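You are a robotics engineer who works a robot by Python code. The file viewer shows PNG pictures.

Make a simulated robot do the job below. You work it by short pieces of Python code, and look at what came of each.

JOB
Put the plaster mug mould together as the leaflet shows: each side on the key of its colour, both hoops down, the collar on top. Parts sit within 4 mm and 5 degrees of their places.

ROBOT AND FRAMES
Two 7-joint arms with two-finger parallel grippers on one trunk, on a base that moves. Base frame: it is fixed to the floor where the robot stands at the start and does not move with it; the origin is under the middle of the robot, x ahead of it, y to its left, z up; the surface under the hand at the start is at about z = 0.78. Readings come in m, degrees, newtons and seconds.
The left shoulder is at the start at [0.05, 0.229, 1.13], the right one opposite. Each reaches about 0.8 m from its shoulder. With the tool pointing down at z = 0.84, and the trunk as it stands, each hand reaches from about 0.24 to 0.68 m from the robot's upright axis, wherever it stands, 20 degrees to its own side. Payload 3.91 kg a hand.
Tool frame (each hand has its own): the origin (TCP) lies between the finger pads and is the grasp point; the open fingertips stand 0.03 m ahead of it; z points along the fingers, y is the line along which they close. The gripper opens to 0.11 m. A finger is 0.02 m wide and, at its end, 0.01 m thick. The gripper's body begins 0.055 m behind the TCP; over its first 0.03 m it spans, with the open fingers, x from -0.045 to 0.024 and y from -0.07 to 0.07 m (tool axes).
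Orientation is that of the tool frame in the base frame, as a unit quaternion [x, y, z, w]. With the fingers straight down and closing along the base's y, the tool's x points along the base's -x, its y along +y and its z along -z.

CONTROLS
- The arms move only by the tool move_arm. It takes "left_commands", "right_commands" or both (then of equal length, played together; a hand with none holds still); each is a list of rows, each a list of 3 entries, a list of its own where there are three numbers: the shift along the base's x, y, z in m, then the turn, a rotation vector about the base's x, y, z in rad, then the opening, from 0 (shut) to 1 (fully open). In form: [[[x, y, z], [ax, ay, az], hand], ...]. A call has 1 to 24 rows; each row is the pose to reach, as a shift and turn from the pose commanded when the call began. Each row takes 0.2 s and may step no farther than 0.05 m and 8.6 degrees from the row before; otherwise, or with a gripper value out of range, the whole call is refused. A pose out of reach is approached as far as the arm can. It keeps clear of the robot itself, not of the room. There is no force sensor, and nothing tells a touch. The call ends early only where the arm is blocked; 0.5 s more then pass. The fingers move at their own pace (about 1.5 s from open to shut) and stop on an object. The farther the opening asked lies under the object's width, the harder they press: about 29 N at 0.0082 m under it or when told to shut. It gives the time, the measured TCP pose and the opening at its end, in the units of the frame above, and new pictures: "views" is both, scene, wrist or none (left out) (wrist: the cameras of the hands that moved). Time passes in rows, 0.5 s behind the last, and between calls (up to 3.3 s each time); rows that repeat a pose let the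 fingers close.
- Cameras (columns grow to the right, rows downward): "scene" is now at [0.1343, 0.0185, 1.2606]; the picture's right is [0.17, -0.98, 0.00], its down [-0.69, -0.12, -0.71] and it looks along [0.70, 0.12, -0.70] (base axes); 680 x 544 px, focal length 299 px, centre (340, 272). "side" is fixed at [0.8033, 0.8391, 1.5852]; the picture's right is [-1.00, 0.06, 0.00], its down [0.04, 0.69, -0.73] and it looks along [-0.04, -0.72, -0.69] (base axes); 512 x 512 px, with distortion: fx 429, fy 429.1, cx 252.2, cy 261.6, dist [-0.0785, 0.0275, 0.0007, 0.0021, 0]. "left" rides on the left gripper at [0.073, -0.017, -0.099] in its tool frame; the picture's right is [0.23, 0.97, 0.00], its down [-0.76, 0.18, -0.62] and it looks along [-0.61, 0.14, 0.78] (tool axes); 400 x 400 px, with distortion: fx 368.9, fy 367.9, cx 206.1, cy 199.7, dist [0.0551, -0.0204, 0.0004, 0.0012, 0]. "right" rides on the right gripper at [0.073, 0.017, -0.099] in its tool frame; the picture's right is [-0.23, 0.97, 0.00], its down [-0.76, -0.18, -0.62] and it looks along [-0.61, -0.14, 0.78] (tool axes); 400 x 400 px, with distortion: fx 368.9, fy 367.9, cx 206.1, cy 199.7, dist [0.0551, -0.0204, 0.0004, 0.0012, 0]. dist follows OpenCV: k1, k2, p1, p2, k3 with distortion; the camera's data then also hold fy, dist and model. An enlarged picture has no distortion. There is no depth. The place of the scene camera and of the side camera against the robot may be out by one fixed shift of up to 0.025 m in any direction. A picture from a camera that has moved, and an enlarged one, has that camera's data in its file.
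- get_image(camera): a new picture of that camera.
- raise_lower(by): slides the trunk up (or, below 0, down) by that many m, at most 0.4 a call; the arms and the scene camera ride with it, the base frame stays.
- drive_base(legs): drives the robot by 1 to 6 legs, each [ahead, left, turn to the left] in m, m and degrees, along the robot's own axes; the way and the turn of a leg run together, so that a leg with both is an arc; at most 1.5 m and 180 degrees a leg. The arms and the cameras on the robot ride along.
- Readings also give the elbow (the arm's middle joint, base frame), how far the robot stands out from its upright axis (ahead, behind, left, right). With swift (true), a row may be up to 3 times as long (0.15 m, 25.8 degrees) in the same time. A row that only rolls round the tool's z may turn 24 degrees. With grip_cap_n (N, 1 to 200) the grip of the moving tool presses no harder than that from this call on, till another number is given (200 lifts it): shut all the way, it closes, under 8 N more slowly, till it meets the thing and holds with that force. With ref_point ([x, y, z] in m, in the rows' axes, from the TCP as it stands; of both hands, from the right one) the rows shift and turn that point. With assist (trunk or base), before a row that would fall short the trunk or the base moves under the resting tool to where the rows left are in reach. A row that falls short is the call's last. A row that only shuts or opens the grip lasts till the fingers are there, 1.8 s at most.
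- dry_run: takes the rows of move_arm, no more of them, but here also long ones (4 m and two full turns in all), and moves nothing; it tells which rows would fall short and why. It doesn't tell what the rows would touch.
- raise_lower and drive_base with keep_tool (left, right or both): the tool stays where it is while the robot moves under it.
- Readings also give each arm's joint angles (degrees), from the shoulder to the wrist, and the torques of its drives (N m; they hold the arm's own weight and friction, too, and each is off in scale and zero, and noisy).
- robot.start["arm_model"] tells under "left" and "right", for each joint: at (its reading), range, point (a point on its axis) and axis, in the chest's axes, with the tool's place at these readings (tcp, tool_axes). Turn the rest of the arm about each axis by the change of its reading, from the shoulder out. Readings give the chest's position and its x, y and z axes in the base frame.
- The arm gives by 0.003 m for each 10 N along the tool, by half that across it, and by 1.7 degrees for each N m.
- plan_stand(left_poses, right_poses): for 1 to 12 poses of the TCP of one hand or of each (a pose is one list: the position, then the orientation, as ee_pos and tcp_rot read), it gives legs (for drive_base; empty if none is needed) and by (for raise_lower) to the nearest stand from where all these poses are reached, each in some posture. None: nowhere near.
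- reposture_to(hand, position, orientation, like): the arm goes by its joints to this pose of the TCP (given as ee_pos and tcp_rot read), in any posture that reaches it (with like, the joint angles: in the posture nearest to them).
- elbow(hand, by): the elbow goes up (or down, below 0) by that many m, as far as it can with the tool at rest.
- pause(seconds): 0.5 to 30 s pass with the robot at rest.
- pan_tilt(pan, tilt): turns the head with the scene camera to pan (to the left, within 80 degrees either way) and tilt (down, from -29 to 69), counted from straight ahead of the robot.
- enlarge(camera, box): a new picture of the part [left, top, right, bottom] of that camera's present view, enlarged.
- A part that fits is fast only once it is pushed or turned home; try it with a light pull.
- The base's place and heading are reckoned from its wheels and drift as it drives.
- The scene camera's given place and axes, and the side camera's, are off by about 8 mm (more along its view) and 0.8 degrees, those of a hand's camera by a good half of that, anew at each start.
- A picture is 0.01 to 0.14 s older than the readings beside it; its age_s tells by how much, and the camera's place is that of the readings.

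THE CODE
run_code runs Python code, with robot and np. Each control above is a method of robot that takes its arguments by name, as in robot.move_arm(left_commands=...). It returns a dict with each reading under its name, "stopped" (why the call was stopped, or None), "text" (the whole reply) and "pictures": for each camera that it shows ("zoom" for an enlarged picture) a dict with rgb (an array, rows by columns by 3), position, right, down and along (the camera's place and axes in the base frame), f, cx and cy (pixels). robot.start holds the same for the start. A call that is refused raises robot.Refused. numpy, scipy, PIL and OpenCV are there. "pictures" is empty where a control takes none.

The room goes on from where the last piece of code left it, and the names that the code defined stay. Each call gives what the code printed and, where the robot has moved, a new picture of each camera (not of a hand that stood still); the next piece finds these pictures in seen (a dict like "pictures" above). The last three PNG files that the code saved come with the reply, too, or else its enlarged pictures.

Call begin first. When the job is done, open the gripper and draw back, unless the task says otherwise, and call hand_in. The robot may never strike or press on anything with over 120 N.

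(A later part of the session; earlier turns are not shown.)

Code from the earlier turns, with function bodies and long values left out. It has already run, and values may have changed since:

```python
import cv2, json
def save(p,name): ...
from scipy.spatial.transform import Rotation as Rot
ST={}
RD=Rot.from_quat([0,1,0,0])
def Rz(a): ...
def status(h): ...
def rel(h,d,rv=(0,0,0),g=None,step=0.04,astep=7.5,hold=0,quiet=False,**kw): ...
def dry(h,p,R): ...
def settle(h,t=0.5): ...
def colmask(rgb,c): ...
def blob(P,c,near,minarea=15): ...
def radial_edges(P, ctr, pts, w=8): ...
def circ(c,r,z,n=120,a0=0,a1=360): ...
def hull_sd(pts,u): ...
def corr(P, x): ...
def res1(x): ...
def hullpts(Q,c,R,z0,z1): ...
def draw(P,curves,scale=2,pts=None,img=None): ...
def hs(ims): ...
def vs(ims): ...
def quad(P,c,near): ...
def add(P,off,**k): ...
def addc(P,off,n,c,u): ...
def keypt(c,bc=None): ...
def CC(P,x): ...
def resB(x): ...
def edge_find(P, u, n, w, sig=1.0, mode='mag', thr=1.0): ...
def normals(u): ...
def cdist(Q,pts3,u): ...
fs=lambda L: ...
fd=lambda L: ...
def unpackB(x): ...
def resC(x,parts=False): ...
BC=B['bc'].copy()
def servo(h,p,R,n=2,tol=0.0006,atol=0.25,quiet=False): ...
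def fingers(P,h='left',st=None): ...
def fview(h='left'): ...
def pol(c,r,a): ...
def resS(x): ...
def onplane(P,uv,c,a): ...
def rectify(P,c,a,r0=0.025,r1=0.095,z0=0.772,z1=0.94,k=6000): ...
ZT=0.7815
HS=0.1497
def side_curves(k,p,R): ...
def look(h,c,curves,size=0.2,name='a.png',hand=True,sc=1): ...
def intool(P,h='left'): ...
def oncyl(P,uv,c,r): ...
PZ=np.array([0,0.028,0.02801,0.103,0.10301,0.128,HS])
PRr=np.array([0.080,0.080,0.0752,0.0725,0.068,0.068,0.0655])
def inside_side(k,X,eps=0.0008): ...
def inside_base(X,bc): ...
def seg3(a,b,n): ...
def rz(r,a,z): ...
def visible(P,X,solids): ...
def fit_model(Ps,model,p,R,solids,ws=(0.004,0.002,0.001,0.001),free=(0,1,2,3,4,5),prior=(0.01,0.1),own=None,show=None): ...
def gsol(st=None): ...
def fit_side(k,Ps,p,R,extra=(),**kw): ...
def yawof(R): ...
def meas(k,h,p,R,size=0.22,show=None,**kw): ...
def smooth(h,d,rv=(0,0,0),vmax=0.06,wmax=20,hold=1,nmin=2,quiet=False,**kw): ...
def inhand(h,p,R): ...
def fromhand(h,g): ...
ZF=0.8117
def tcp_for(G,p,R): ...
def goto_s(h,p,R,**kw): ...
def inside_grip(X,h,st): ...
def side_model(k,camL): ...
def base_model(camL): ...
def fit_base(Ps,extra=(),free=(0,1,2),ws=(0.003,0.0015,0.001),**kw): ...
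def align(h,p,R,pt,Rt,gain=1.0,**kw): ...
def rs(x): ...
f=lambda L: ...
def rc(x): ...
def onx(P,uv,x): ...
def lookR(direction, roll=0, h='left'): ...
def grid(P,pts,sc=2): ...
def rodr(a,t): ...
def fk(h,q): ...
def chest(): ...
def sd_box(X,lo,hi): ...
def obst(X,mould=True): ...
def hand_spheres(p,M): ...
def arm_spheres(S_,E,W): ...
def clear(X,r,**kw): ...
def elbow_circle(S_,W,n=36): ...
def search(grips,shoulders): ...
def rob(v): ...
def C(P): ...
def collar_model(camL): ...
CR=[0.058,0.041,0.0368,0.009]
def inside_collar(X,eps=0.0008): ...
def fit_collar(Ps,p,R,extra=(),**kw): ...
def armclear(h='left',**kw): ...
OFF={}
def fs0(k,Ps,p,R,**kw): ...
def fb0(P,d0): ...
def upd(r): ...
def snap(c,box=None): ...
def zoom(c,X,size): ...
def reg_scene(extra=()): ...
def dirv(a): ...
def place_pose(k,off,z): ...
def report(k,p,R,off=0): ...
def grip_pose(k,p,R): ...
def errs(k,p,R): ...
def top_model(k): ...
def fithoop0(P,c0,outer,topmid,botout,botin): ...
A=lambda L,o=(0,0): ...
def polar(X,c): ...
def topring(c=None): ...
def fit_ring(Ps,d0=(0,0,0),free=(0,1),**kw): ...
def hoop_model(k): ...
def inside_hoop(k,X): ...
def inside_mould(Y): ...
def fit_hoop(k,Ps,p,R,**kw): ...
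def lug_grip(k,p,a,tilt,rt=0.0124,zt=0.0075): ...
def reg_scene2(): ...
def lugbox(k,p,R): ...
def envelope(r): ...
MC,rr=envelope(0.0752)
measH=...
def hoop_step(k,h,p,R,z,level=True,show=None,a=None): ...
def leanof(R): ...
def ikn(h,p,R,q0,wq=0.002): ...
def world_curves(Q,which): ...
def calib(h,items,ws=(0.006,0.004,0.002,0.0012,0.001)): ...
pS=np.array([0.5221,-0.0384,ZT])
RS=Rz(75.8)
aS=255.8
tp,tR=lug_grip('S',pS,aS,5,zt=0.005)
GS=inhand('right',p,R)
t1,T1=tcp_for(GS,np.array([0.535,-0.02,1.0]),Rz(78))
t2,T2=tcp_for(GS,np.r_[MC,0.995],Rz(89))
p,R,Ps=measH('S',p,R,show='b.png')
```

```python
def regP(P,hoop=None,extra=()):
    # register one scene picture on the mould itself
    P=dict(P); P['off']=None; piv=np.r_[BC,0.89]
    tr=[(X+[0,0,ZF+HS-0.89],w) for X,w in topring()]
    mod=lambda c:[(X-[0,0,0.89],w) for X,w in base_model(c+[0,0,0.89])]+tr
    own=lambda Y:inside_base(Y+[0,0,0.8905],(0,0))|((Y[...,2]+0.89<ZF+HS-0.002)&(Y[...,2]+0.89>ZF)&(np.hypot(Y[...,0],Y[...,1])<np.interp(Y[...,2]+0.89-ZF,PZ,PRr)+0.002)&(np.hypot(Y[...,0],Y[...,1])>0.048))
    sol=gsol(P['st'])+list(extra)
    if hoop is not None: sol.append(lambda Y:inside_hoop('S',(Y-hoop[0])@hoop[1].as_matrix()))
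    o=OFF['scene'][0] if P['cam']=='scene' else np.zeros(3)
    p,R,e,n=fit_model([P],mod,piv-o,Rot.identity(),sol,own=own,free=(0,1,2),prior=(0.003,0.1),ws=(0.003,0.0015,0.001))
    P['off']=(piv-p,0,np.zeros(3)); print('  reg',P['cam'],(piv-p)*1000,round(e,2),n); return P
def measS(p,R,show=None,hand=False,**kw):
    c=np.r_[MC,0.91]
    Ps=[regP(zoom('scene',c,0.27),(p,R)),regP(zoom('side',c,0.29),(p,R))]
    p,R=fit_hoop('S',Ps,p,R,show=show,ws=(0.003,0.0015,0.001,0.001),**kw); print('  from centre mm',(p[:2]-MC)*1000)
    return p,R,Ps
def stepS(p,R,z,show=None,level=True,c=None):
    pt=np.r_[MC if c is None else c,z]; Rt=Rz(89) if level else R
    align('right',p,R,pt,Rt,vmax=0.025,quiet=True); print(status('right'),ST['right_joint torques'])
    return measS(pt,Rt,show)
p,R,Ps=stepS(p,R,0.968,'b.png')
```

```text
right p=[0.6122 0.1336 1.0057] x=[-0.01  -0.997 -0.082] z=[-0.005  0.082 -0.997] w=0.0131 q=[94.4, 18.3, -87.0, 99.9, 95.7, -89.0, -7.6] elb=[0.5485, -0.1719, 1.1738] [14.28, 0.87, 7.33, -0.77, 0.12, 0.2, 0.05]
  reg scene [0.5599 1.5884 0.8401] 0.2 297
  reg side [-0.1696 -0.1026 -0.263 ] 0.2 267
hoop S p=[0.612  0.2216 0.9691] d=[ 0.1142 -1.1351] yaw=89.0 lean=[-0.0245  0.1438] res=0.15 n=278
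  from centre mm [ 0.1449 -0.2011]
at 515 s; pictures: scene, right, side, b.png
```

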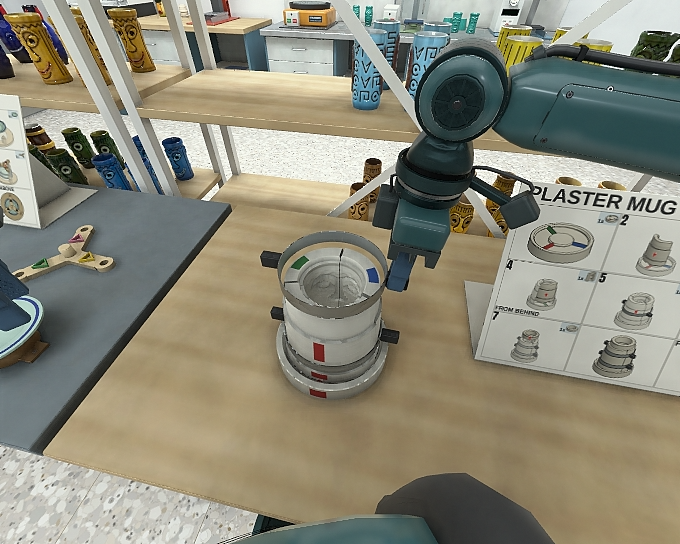

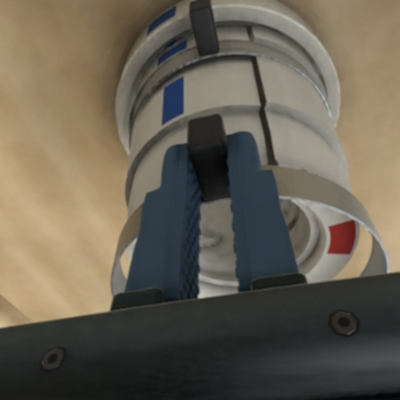

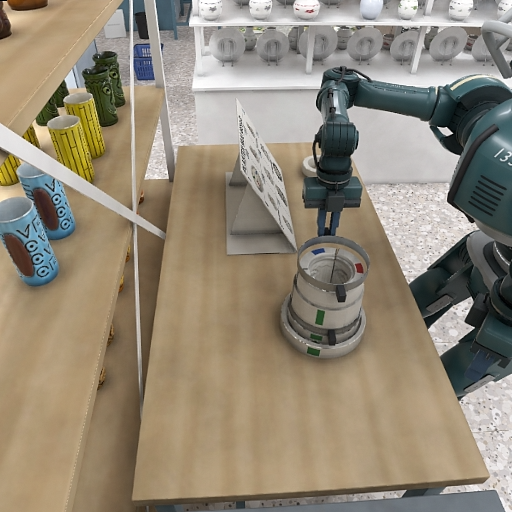

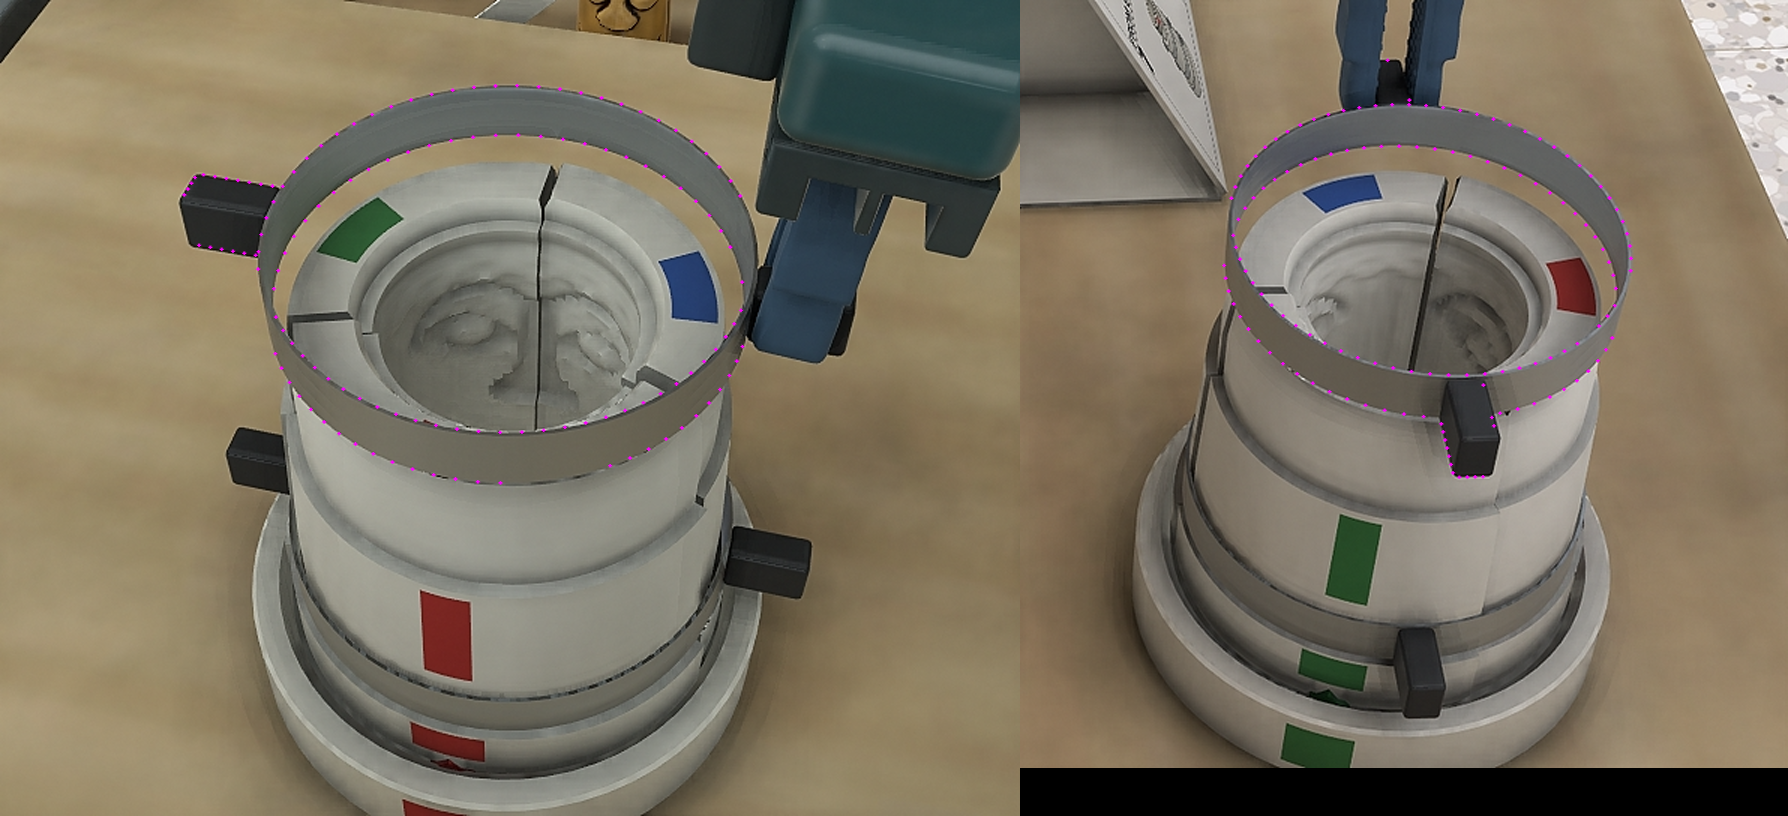

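```python
p,R,Ps=stepS(p,R,0.950)
if np.linalg.norm(p[:2]-MC)<0.002 and leanof(R)<1.5:
    p,R,Ps=stepS(p,R,0.934,'b.png')
```

```text
right p=[0.6128 0.1356 0.9865] x=[-0.01  -0.997 -0.082] z=[-0.005  0.082 -0.997] w=0.0131 q=[92.5, 18.4, -88.3, 100.3, 93.6, -87.4, -7.4] elb=[0.5467, -0.1756, 1.1665] [14.08, 0.47, 7.02, -0.85, 0.03, 0.25, 0.05]
  reg scene [0.5494 1.652  0.7558] 0.22 305
  reg side [-0.1713 -0.1293 -0.317 ] 0.2 297
hoop S p=[0.6118 0.2218 0.9502] d=[-0.0671 -0.9338] yaw=89.8 lean=[-0.06   -0.0785] res=0.14 n=225
  from centre mm [-0.0364  0.0002]
right p=[0.6094 0.1352 0.9699] x=[-0.027 -0.996 -0.082] z=[-0.005  0.082 -0.997] w=0.0131 q=[90.8, 18.5, -89.3, 100.7, 91.9, -86.1, -6.2] elb=[0.5524, -0.1739, 1.156] [14.42, 0.58, 7.65, -0.17, 0.12, 0.15, 0.07]
  reg scene [0.6319 1.7153 0.7196] 0.25 321
  reg side [-0.2157 -0.2037 -0.4395] 0.18 328
hoop S p=[0.6125 0.2225 0.9333] d=[ 0.6185 -0.2401] yaw=88.8 lean=[-0.4441 -0.975 ] res=0.23 n=182
  from centre mm [0.6492 0.694 ]
at 519 s; pictures: scene, right, side, b.png
```

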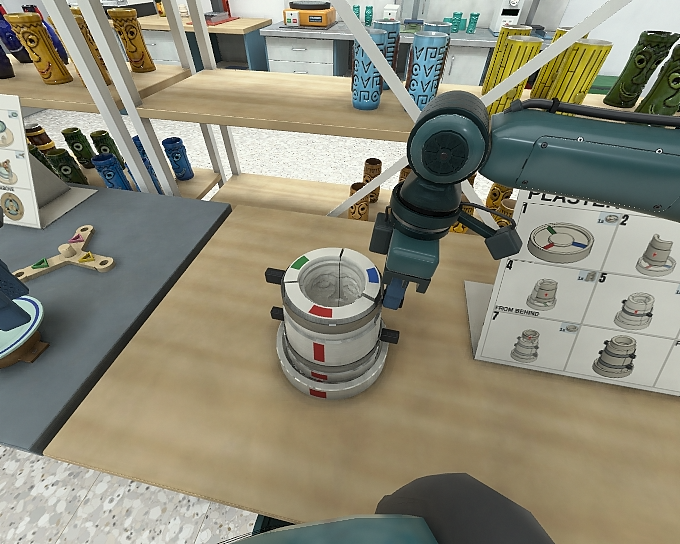

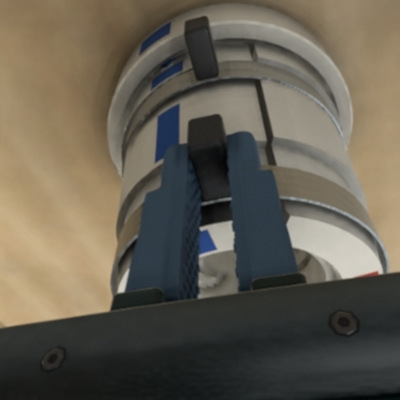

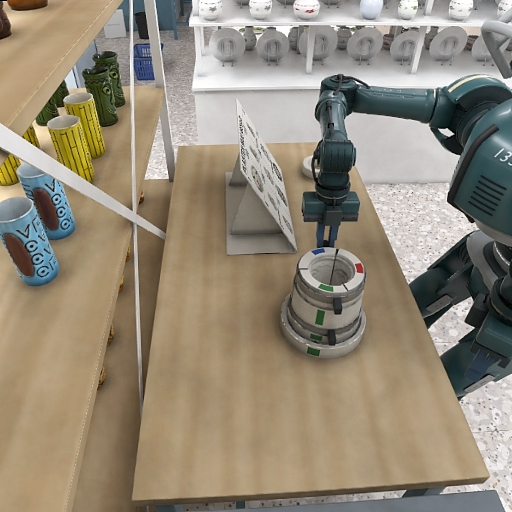

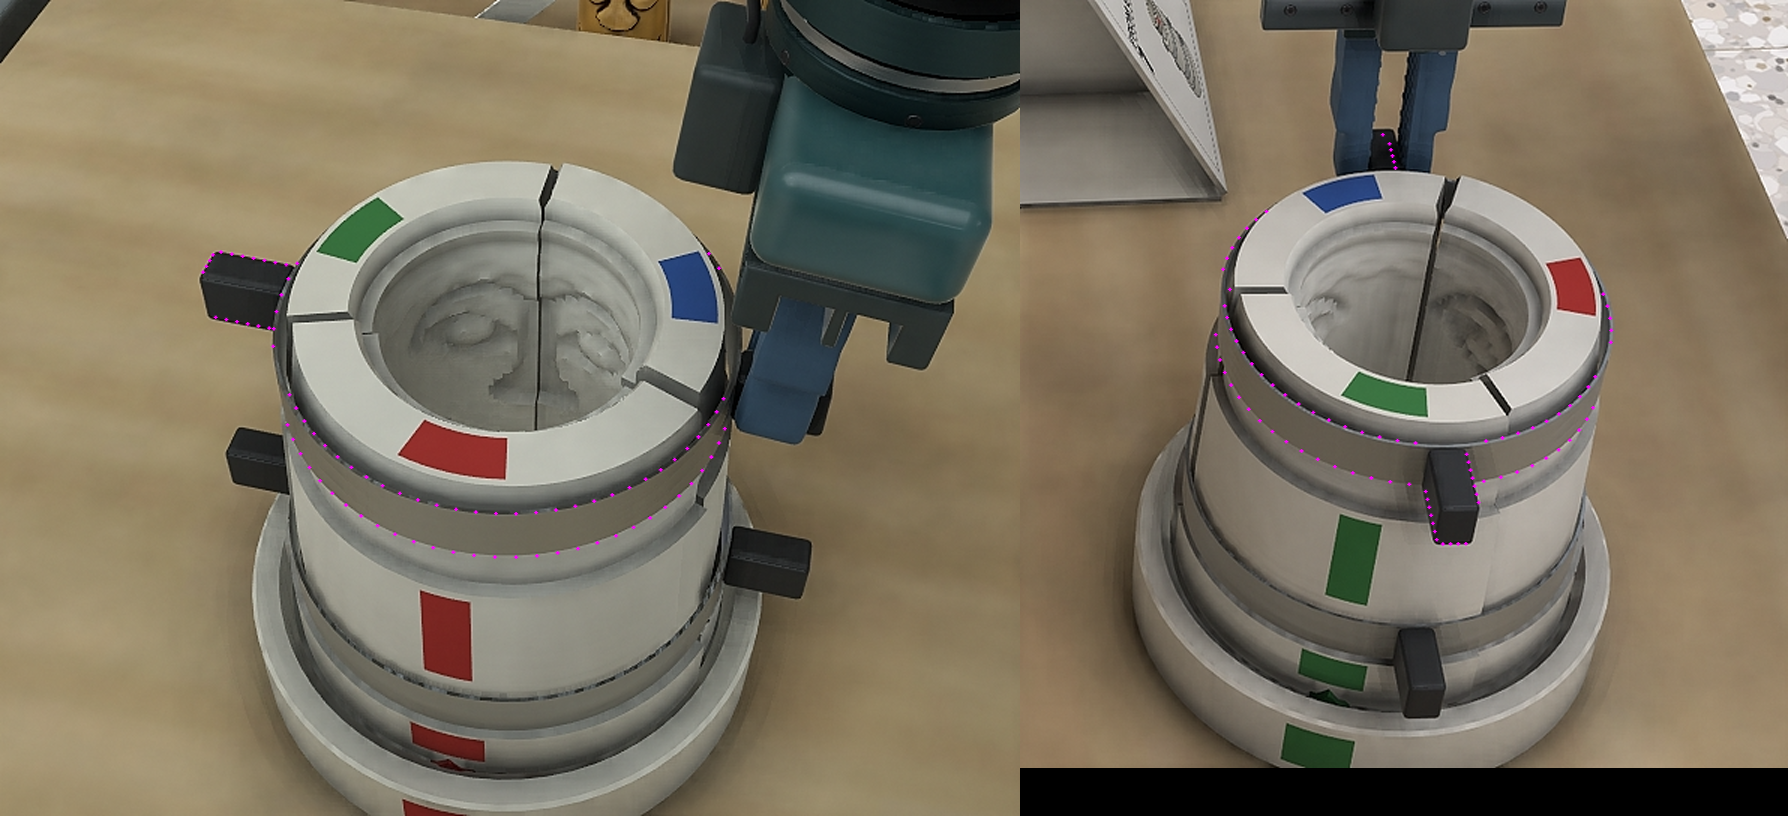

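```python
H0=snap('right')
smooth('right',[0,0,-0.008],vmax=0.015,hold=2); print(ST['right_joint torques'])
p,R,Ps=measS(np.r_[MC,0.926],Rz(89))
if leanof(R)<2:
    smooth('right',[0,0,-0.007],vmax=0.015,hold=2); print(ST['right_joint torques'])
    p,R,Ps=measS(np.r_[MC,0.919],Rz(89),'b.png')
H1=snap('right'); save(hs([cv2.resize(P['rgb'],(700,700),interpolation=cv2.INTER_CUBIC) for P in (H0,H1)]),'a.png')
```

```text
right p=[0.6101 0.1341 0.9627] x=[-0.027 -0.996 -0.082] z=[-0.007  0.082 -0.997] w=0.0131 q=[90.1, 18.6, -89.8, 100.9, 91.1, -85.4, -6.2] elb=[0.5513, -0.1765, 1.1529]
[14.52, 0.79, 7.28, -0.29, 0.11, 0.21, 0.03]
  reg scene [0.6335 1.7546 0.7139] 0.22 321
  reg side [-0.2016 -0.1843 -0.4299] 0.19 327
hoop S p=[0.6115 0.222  0.9261] d=[-0.3952 -0.7266] yaw=88.6 lean=[ 0.4885 -0.4168] res=0.14 n=155
  from centre mm [-0.3646  0.2074]
right p=[0.6098 0.1343 0.9552] x=[-0.027 -0.996 -0.082] z=[-0.005  0.082 -0.997] w=0.0131 q=[90.4, 18.6, -91.1, 100.8, 91.1, -84.3, -6.3] elb=[0.5511, -0.175, 1.1475]
[14.16, 0.49, 7.14, -0.44, 0.02, 0.21, 0.08]
  reg scene [0.6984 1.7157 0.6708] 0.25 313
  reg side [-0.1913 -0.1562 -0.3973] 0.19 328
hoop S p=[0.6117 0.2215 0.9194] d=[-0.1819 -1.2429] yaw=88.5 lean=[ 0.6199 -0.2687] res=0.11 n=160
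  from centre mm [-0.1513 -0.3088]
at 522 s; pictures: scene, right, side, b.png, a.png
```

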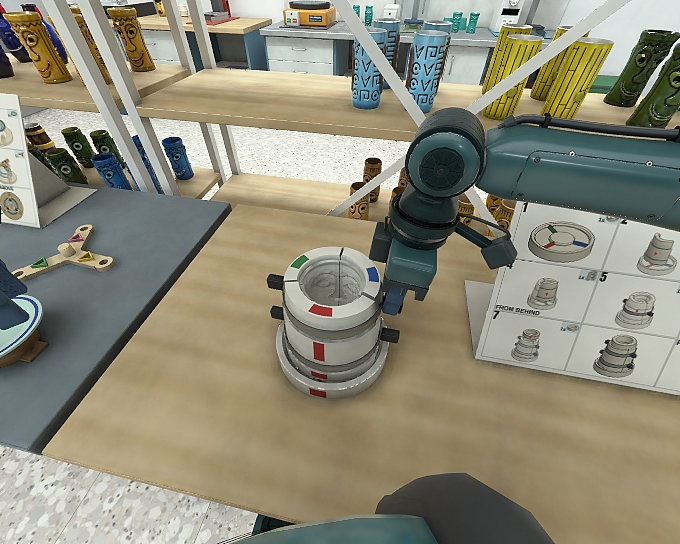

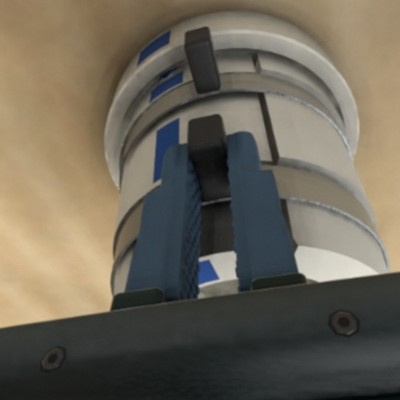

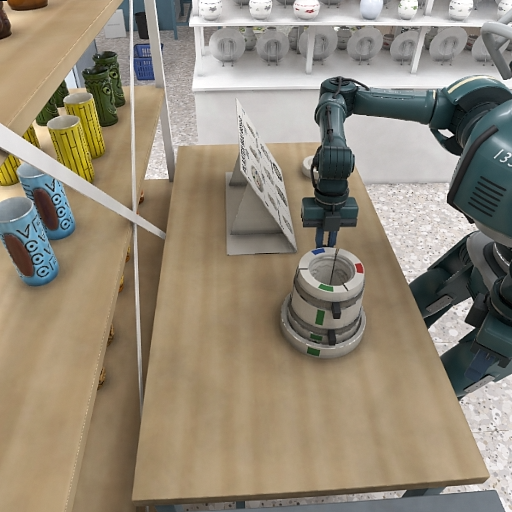

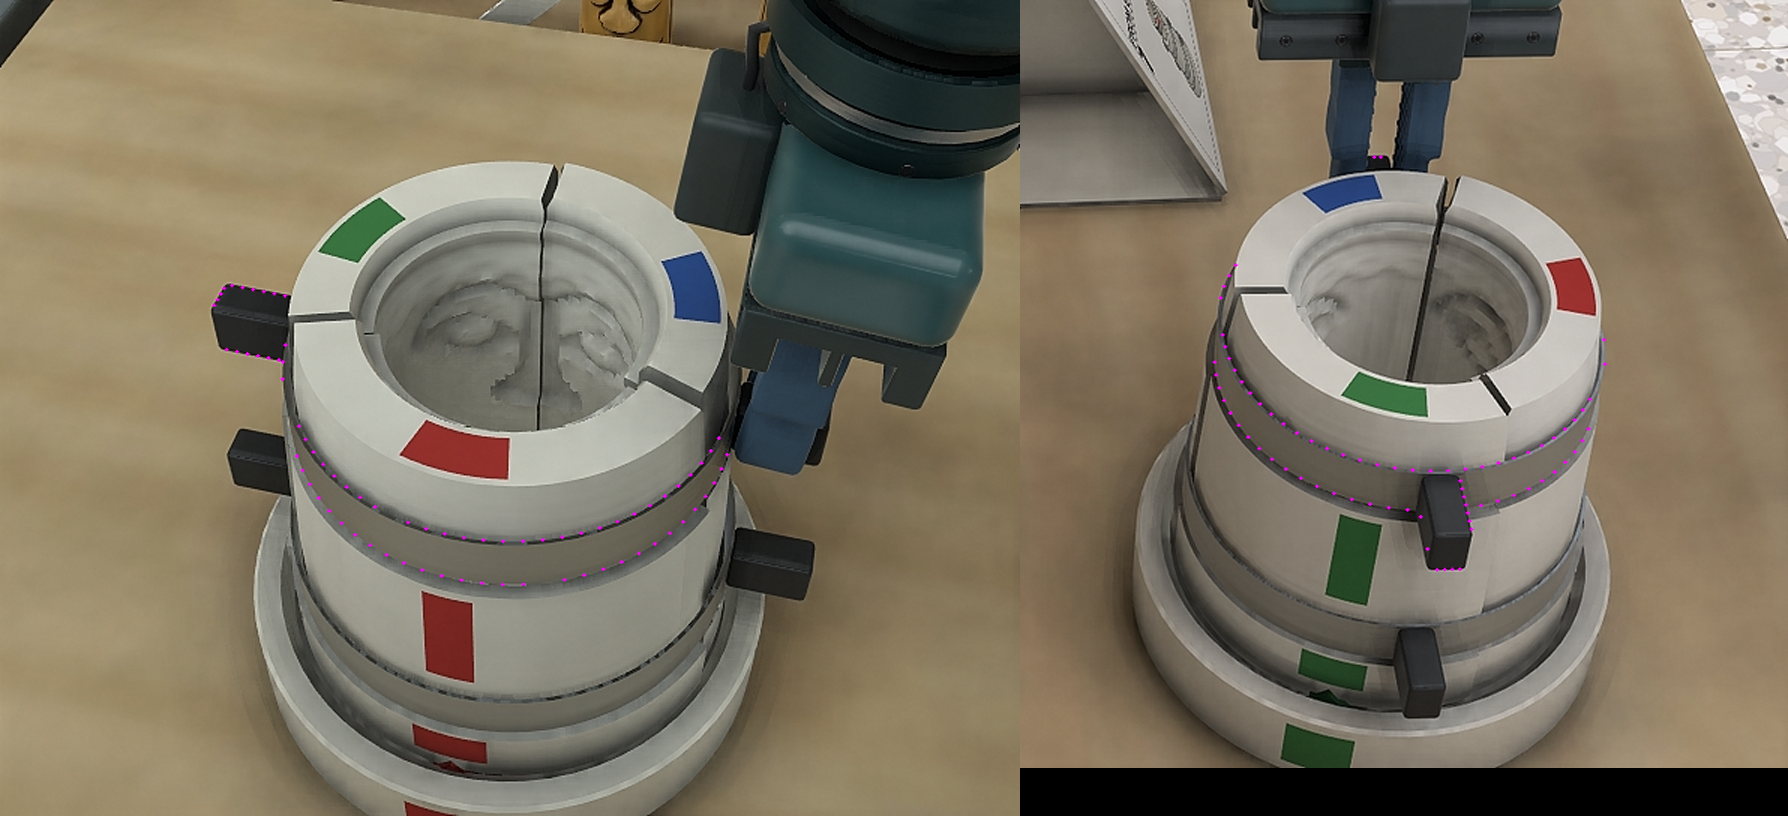

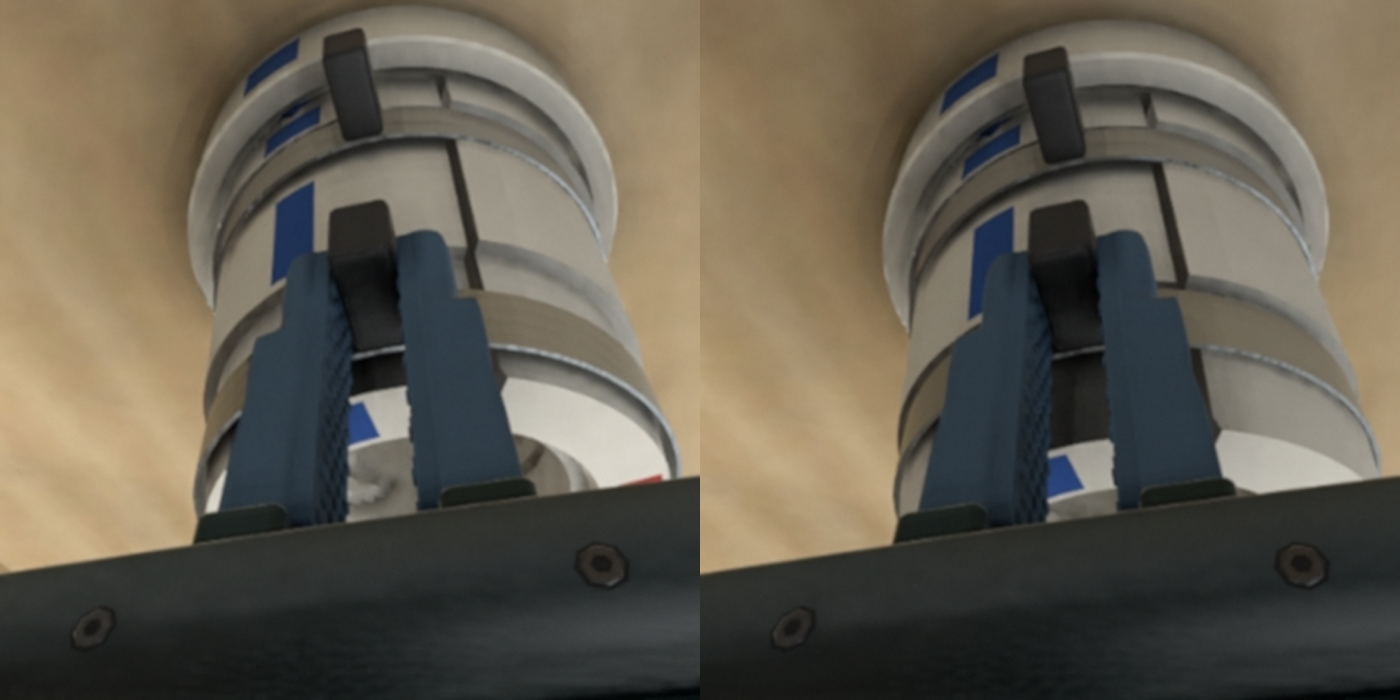

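```python
smooth('right',[0,0,-0.0045],vmax=0.012,hold=2); print(ST['right_joint torques'])
p,R,Ps=measS(np.r_[MC,0.915],Rz(88.6))
if p[2]<0.9168:
    rel('right',[0,0,0],g=0.2,hold=1,quiet=True); rel('right',[0,0,0],g=0.36,hold=1)
    smooth('right',[0,-0.03,0.01],vmax=0.04,hold=0,quiet=True); smooth('right',[0,-0.04,0.02],vmax=0.08,hold=1)
    rel('right',[0,0,0],g=0.9,hold=0,quiet=True); settle('right')
    p,R,Ps=measS(np.r_[MC,0.915],Rz(88.6))
    Pr=snap('right'); p,R=fit_hoop('S',Ps+[Pr],p,R,ws=(0.002,0.001,0.001),show='b.png')
```

```text
right p=[0.61   0.1342 0.9529] x=[-0.027 -0.996 -0.086] z=[-0.     0.086 -0.996] w=0.0131 q=[90.0, 18.8, -91.3, 101.1, 90.5, -83.8, -6.2] elb=[0.5503, -0.1823, 1.1485]
[13.22, 0.4, 6.01, -0.51, 0.11, 0.0, 0.03]
  reg scene [0.6068 1.7936 0.7108] 0.25 309
  reg side [-0.1802 -0.134  -0.3537] 0.2 328
hoop S p=[0.6118 0.2221 0.9162] d=[-0.1206 -0.6702] yaw=88.4 lean=[-0.9855 -0.61  ] res=0.39 n=158
  from centre mm [-0.09    0.2638]
right p=[0.6106 0.1343 0.9505] x=[-0.027 -0.997 -0.076] z=[-0.007  0.076 -0.997] w=0.0395 q=[89.9, 18.3, -91.5, 100.5, 90.7, -84.2, -6.3] elb=[0.549, -0.1768, 1.147]
right p=[0.6099 0.065  0.981 ] x=[-0.03  -0.996 -0.08 ] z=[-0.006  0.081 -0.997] w=0.0395 q=[93.7, 31.0, -90.3, 108.2, 94.9, -86.2, -11.3] elb=[0.527, -0.2422, 1.1658]
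  reg scene [0.6237 1.6973 0.8547] 0.25 336
  reg side [-0.1623 -0.1155 -0.3343] 0.21 330
hoop S p=[0.6115 0.2214 0.9163] d=[-0.4393 -1.3123] yaw=88.5 lean=[ 0.1235 -0.0151] res=0.14 n=174
  from centre mm [-0.4086 -0.3782]
hoop S p=[0.6114 0.2214 0.9163] d=[-0.517  -1.3684] yaw=88.5 lean=[ 0.3456 -0.0232] res=0.16 n=246
at 530 s; pictures: scene, right, side
```

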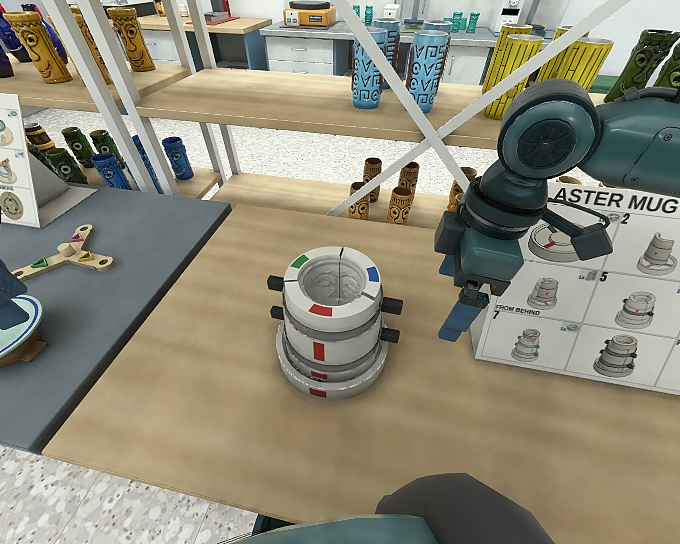

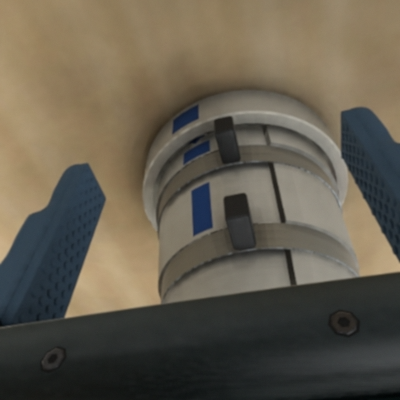

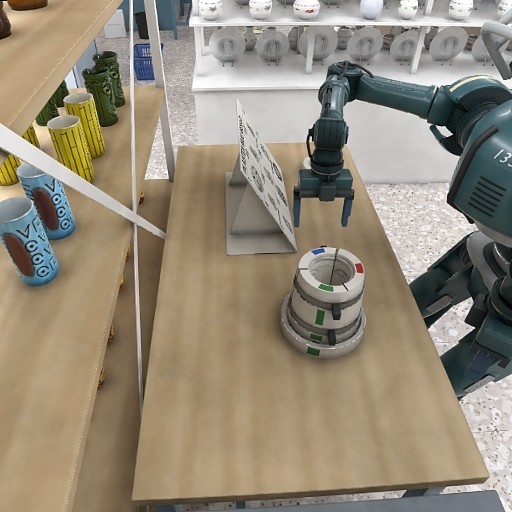

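```python
pSm,RSm=p,R
Rc0=Rz(80)*RD
goto_s('right',[0.56,-0.08,1.05],Rc0,vmax=0.15); print(armclear('right'))
print(dry('right',[0.53,-0.46,0.97],Rc0)[:200])
goto_s('right',[0.53,-0.46,0.97],Rc0,vmax=0.15,hold=2); settle('right'); print(armclear('right'))
pc0=np.array([0.51,-0.44,ZT])
Pc=[zoom('side',pc0+[0,0,0.02],0.2),snap('right')]
pC,RC=fit_collar(Pc,pc0,Rot.identity(),free=(0,1),ws=(0.012,0.006,0.003,0.0015,0.001),prior=(0.03,0.1),show='b.png')
Z=snap('scene',[470,170,680,400]); save(cv2.resize(Z['rgb'],None,fx=1.6,fy=1.6,interpolation=cv2.INTER_CUBIC),'a.png'); print(CR)
```

```text
right p=[ 0.561  -0.0811  1.0496] x=[-0.17  -0.985  0.002] z=[-0.004 -0.001 -1.   ] w=0.0994 q=[101.0, 57.3, -83.9, 123.5, 103.8, -99.5, -12.4] elb=[0.4318, -0.3469, 1.1872]
board:0.167/0.247 gusset:0.170/0.271 shelf:0.379/0.403 table:0.313/0.315 mould:0.238/0.311
every row is in reach
right p=[ 0.5299 -0.4588  0.9703] x=[-0.17  -0.985 -0.003] z=[ 0.     0.003 -1.   ] w=0.0994 q=[86.1, 96.9, -83.9, 90.3, 90.7, -92.1, -86.7] elb=[0.2348, -0.4071, 1.1475]
board:0.155/0.231 gusset:0.148/0.231 shelf:0.411/0.435 table:0.234/0.314 mould:0.565/0.438
collar p=[ 0.5098 -0.4333  0.7815] lean=[0. 0.] res=0.10 n=196
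[0.058, 0.041, 0.0368, 0.009]
at 537 s; pictures: scene, right, side, b.png, a.png
```

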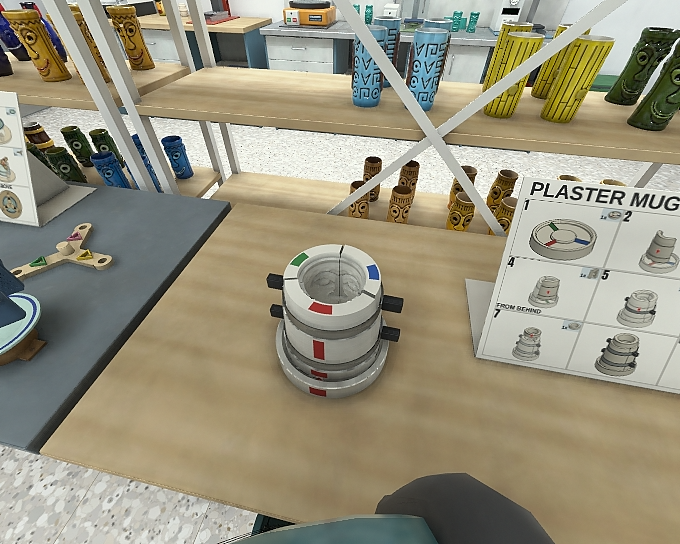

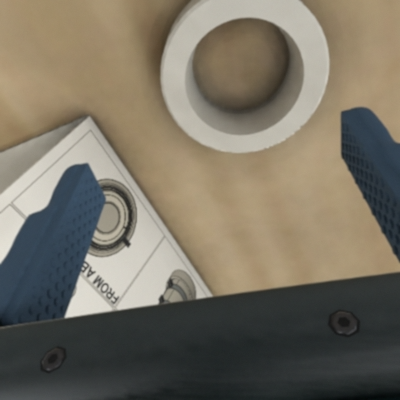

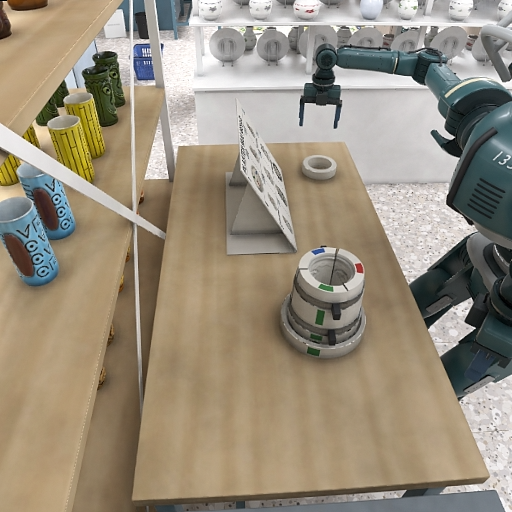

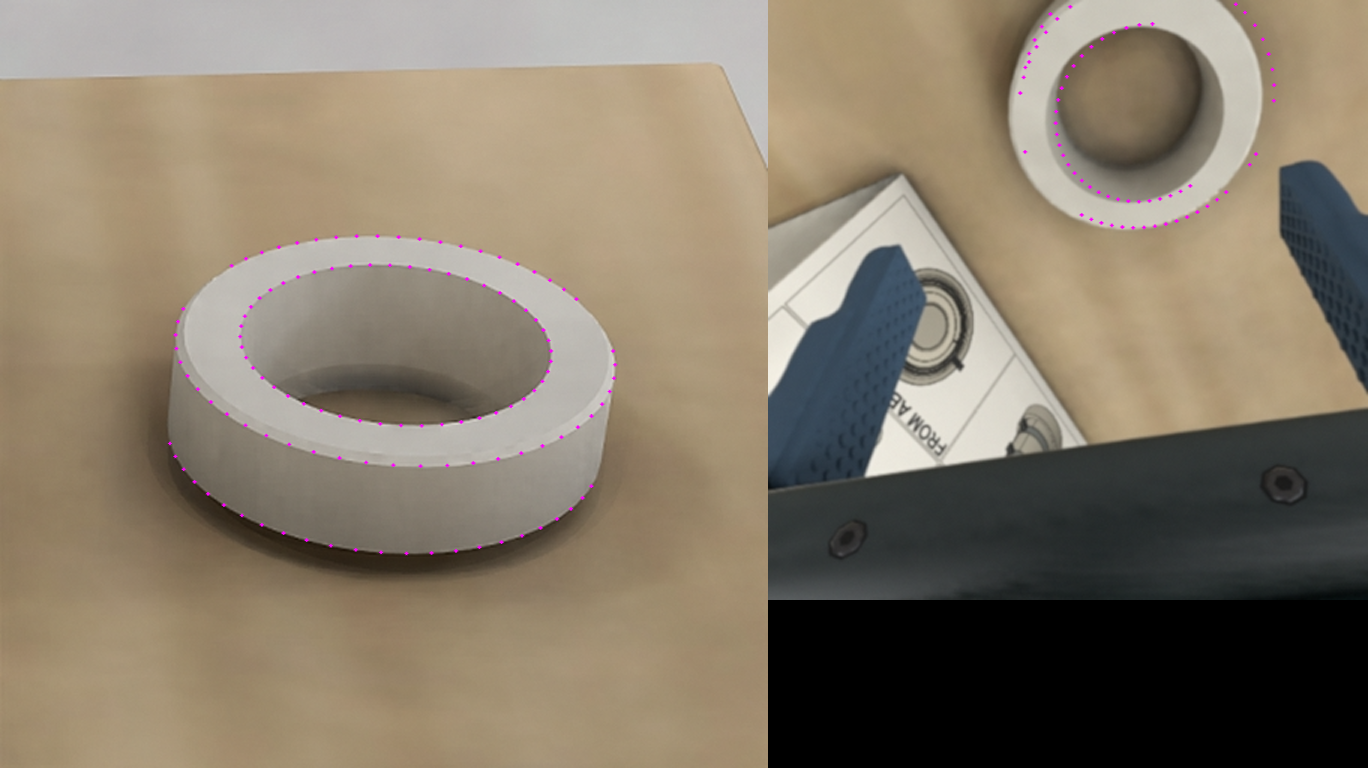

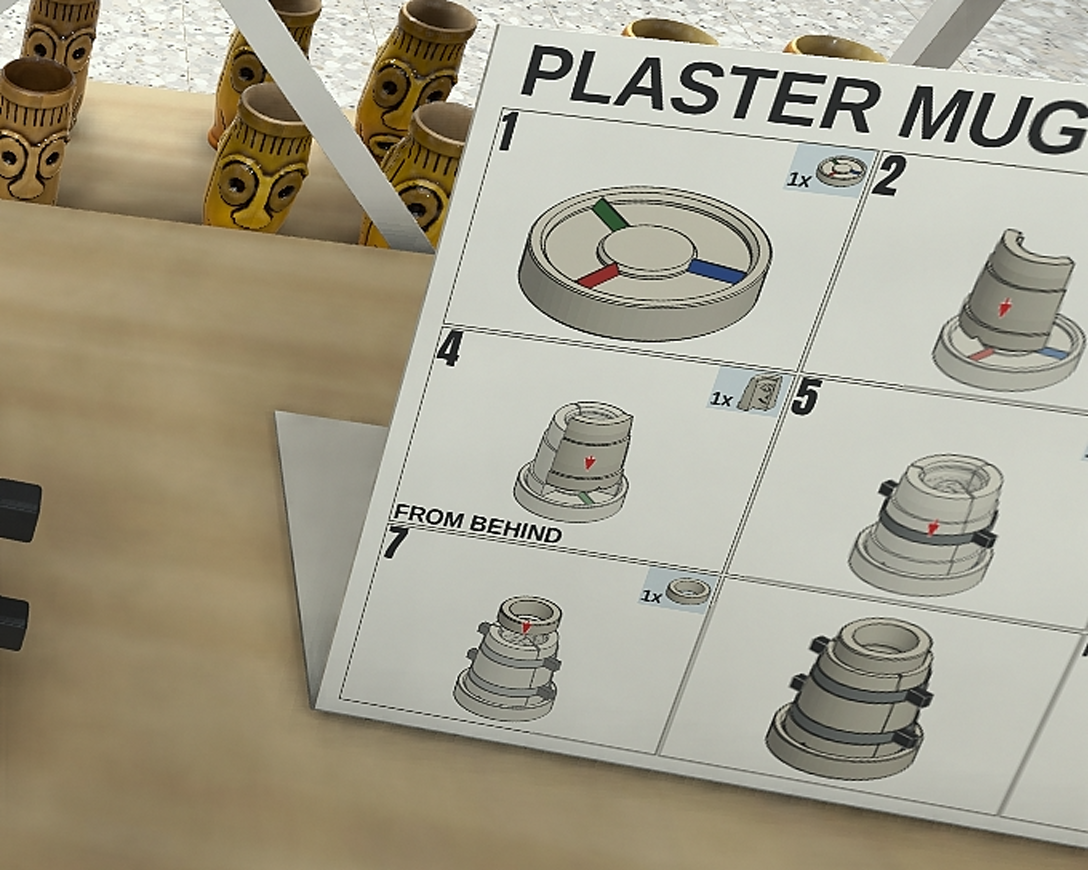

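```python
pC,RC=fit_collar([Pc[1]],pC+[0.005,0,0],Rot.identity(),free=(0,1),ws=(0.005,0.003,0.0015,0.001),prior=(0.03,0.1))
Rg=Rz(90)*RD
tg=np.r_[pol(pC,0.0495,0),0.825]
print(clear(*hand_spheres(tg,Rg.as_matrix())), dry('right',tg,Rg)[:100])
goto_s('right',tg+[-0.01,-0.02,0.075],Rg,vmax=0.1,quiet=True); rel('right',[0,0,0],g=0.42,hold=1); settle('right')
P=snap('right'); pC,RC=fit_collar([P],pC,Rot.identity(),free=(0,1),ws=(0.005,0.003,0.0015,0.001),prior=(0.03,0.1),show='b.png')
tg=np.r_[pol(pC,0.0495,0),0.825]
goto_s('right',tg+[0,0,0.035],Rg,vmax=0.06,hold=2); print(armclear('right'))
save(hs([draw(C(P),fingers(None,'right',ST)+[circ(pC,CR[0],ZT+CR[2]),circ(pC,CR[1],ZT+CR[2])],s) for P,s in ((zoom('side',tg,0.18),1.2),(snap('right'),1.5))]),'a.png')
```

```text
collar p=[ 0.5146 -0.4344  0.7815] lean=[0. 0.] res=0.14 n=102
(np.float64(0.05072034696388858), 'board') every row is in reach
right p=[ 0.5542 -0.4551  0.8998] x=[-0.006 -1.    -0.   ] z=[ 0.  0. -1.] w=0.0458 q=[79.4, 91.7, -89.6, 86.3, 91.0, -79.8, -95.2] elb=[0.2615, -0.4072, 1.1418]
collar p=[ 0.5143 -0.4341  0.7815] lean=[0. 0.] res=0.08 n=87
right p=[ 0.563  -0.4335  0.8603] x=[ 0.003 -1.     0.   ] z=[ 0. -0. -1.] w=0.0458 q=[75.3, 88.6, -92.1, 87.0, 90.5, -73.2, -91.9] elb=[0.2784, -0.4056, 1.1375]
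board:0.070/0.146 gusset:0.084/0.133 shelf:0.377/0.402 table:0.124/0.219 mould:0.530/0.429
at 543 s; pictures: scene, right, side, b.png, a.png
```

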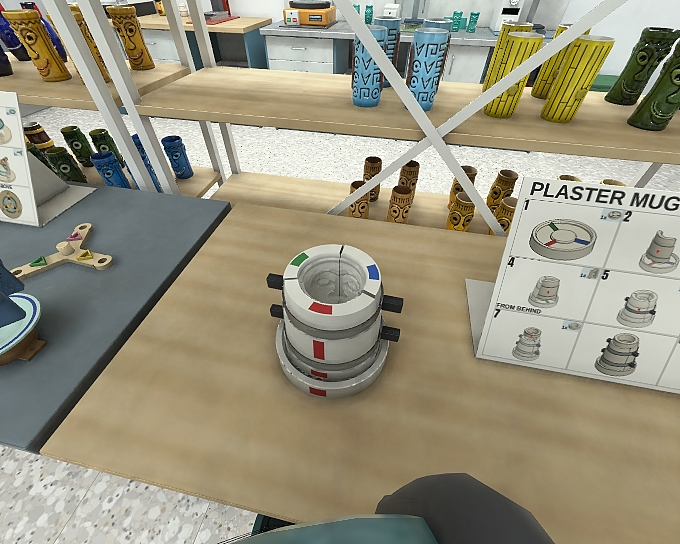

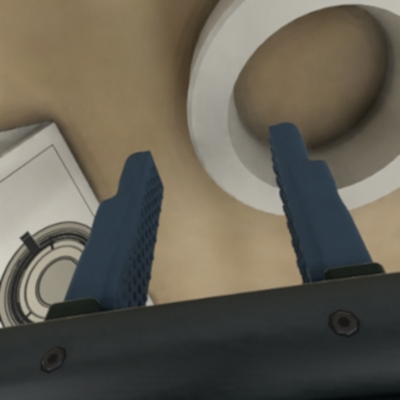

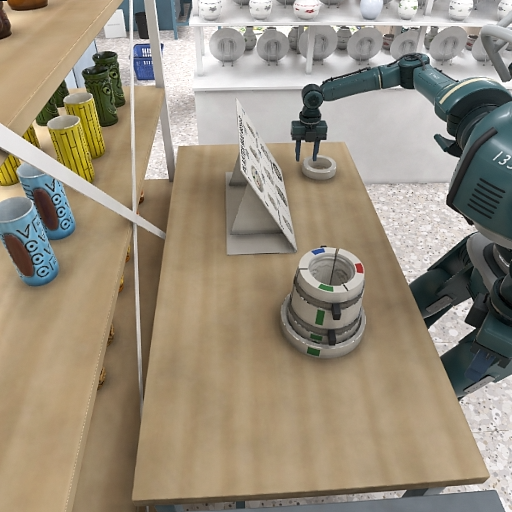

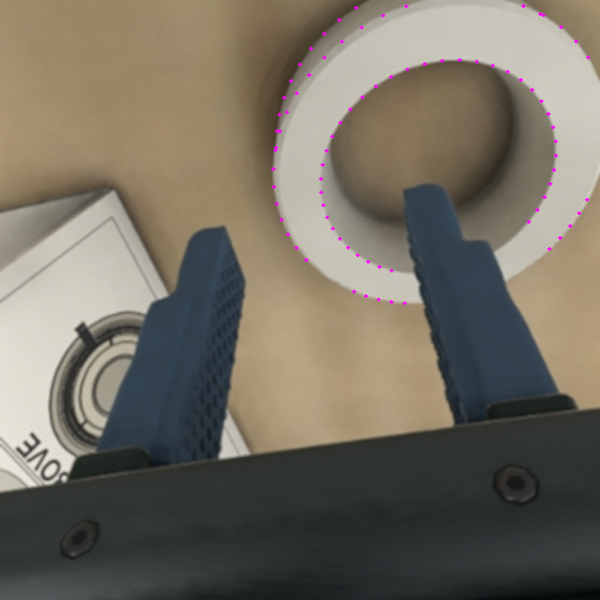

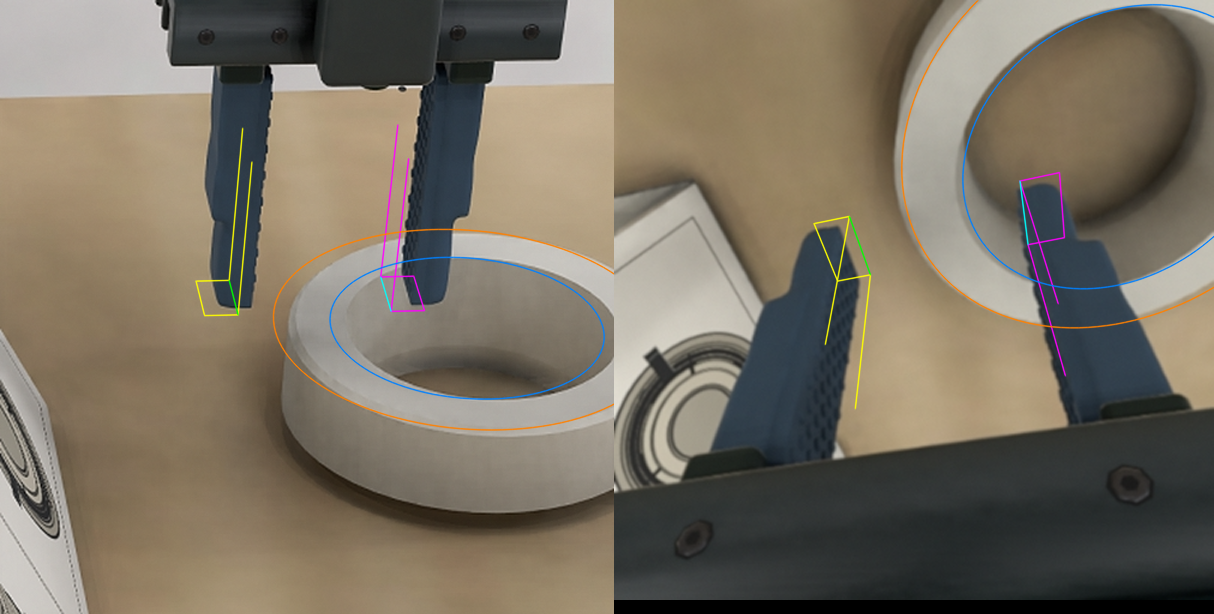

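```python
smooth('right',[0.0005,-0.0003,-0.036],vmax=0.04,hold=1)
rel('right',[0,0,0],g=0.24,hold=1,quiet=True); rel('right',[0,0,0],g=0.0,hold=4)
P0=snap('right'); pC,RC=fit_collar([P0],pC,Rot.identity(),free=(0,1),ws=(0.003,0.0015,0.001))
GC=inhand('right',pC,RC)
smooth('right',[-0.005,0,0.035],vmax=0.03,hold=2); settle('right')
p,R=fromhand('right',GC); P1=snap('right'); Pz=zoom('side',p+[0,0,0.02],0.2)
p1,R1=fit_collar([Pz],p+[-0.005,0,0],R,ws=(0.004,0.002,0.001),prior=(0.005,0.1))
save(hs([cv2.resize(P0['rgb'],(550,550)),cv2.resize(P1['rgb'],(550,550)),Pz['rgb']]),'a.png')
```

```text
right p=[ 0.5639 -0.4347  0.8244] x=[ 0.003 -1.     0.   ] z=[ 0. -0. -1.] w=0.0458 q=[71.4, 86.2, -94.2, 84.3, 91.0, -67.2, -92.3] elb=[0.2873, -0.4067, 1.1288]
right p=[ 0.5644 -0.4348  0.8266] x=[ 0.001 -1.    -0.001] z=[-0.007  0.001 -1.   ] w=0.0202 q=[71.5, 86.0, -94.1, 84.0, 91.1, -67.8, -92.4] elb=[0.2904, -0.401, 1.1304]
collar p=[ 0.517  -0.4338  0.7815] lean=[0. 0.] res=0.10 n=45
right p=[ 0.5584 -0.4342  0.8585] x=[-0.003 -1.    -0.   ] z=[ 0.006 -0.    -1.   ] w=0.0201 q=[73.7, 89.5, -90.8, 87.8, 90.6, -72.6, -91.7] elb=[0.272, -0.4059, 1.1396]
collar p=[ 0.5077 -0.4337  0.8131] lean=[-1.9315 -0.0453] res=0.09 n=105
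at 550 s; pictures: scene, right, side, a.png
```

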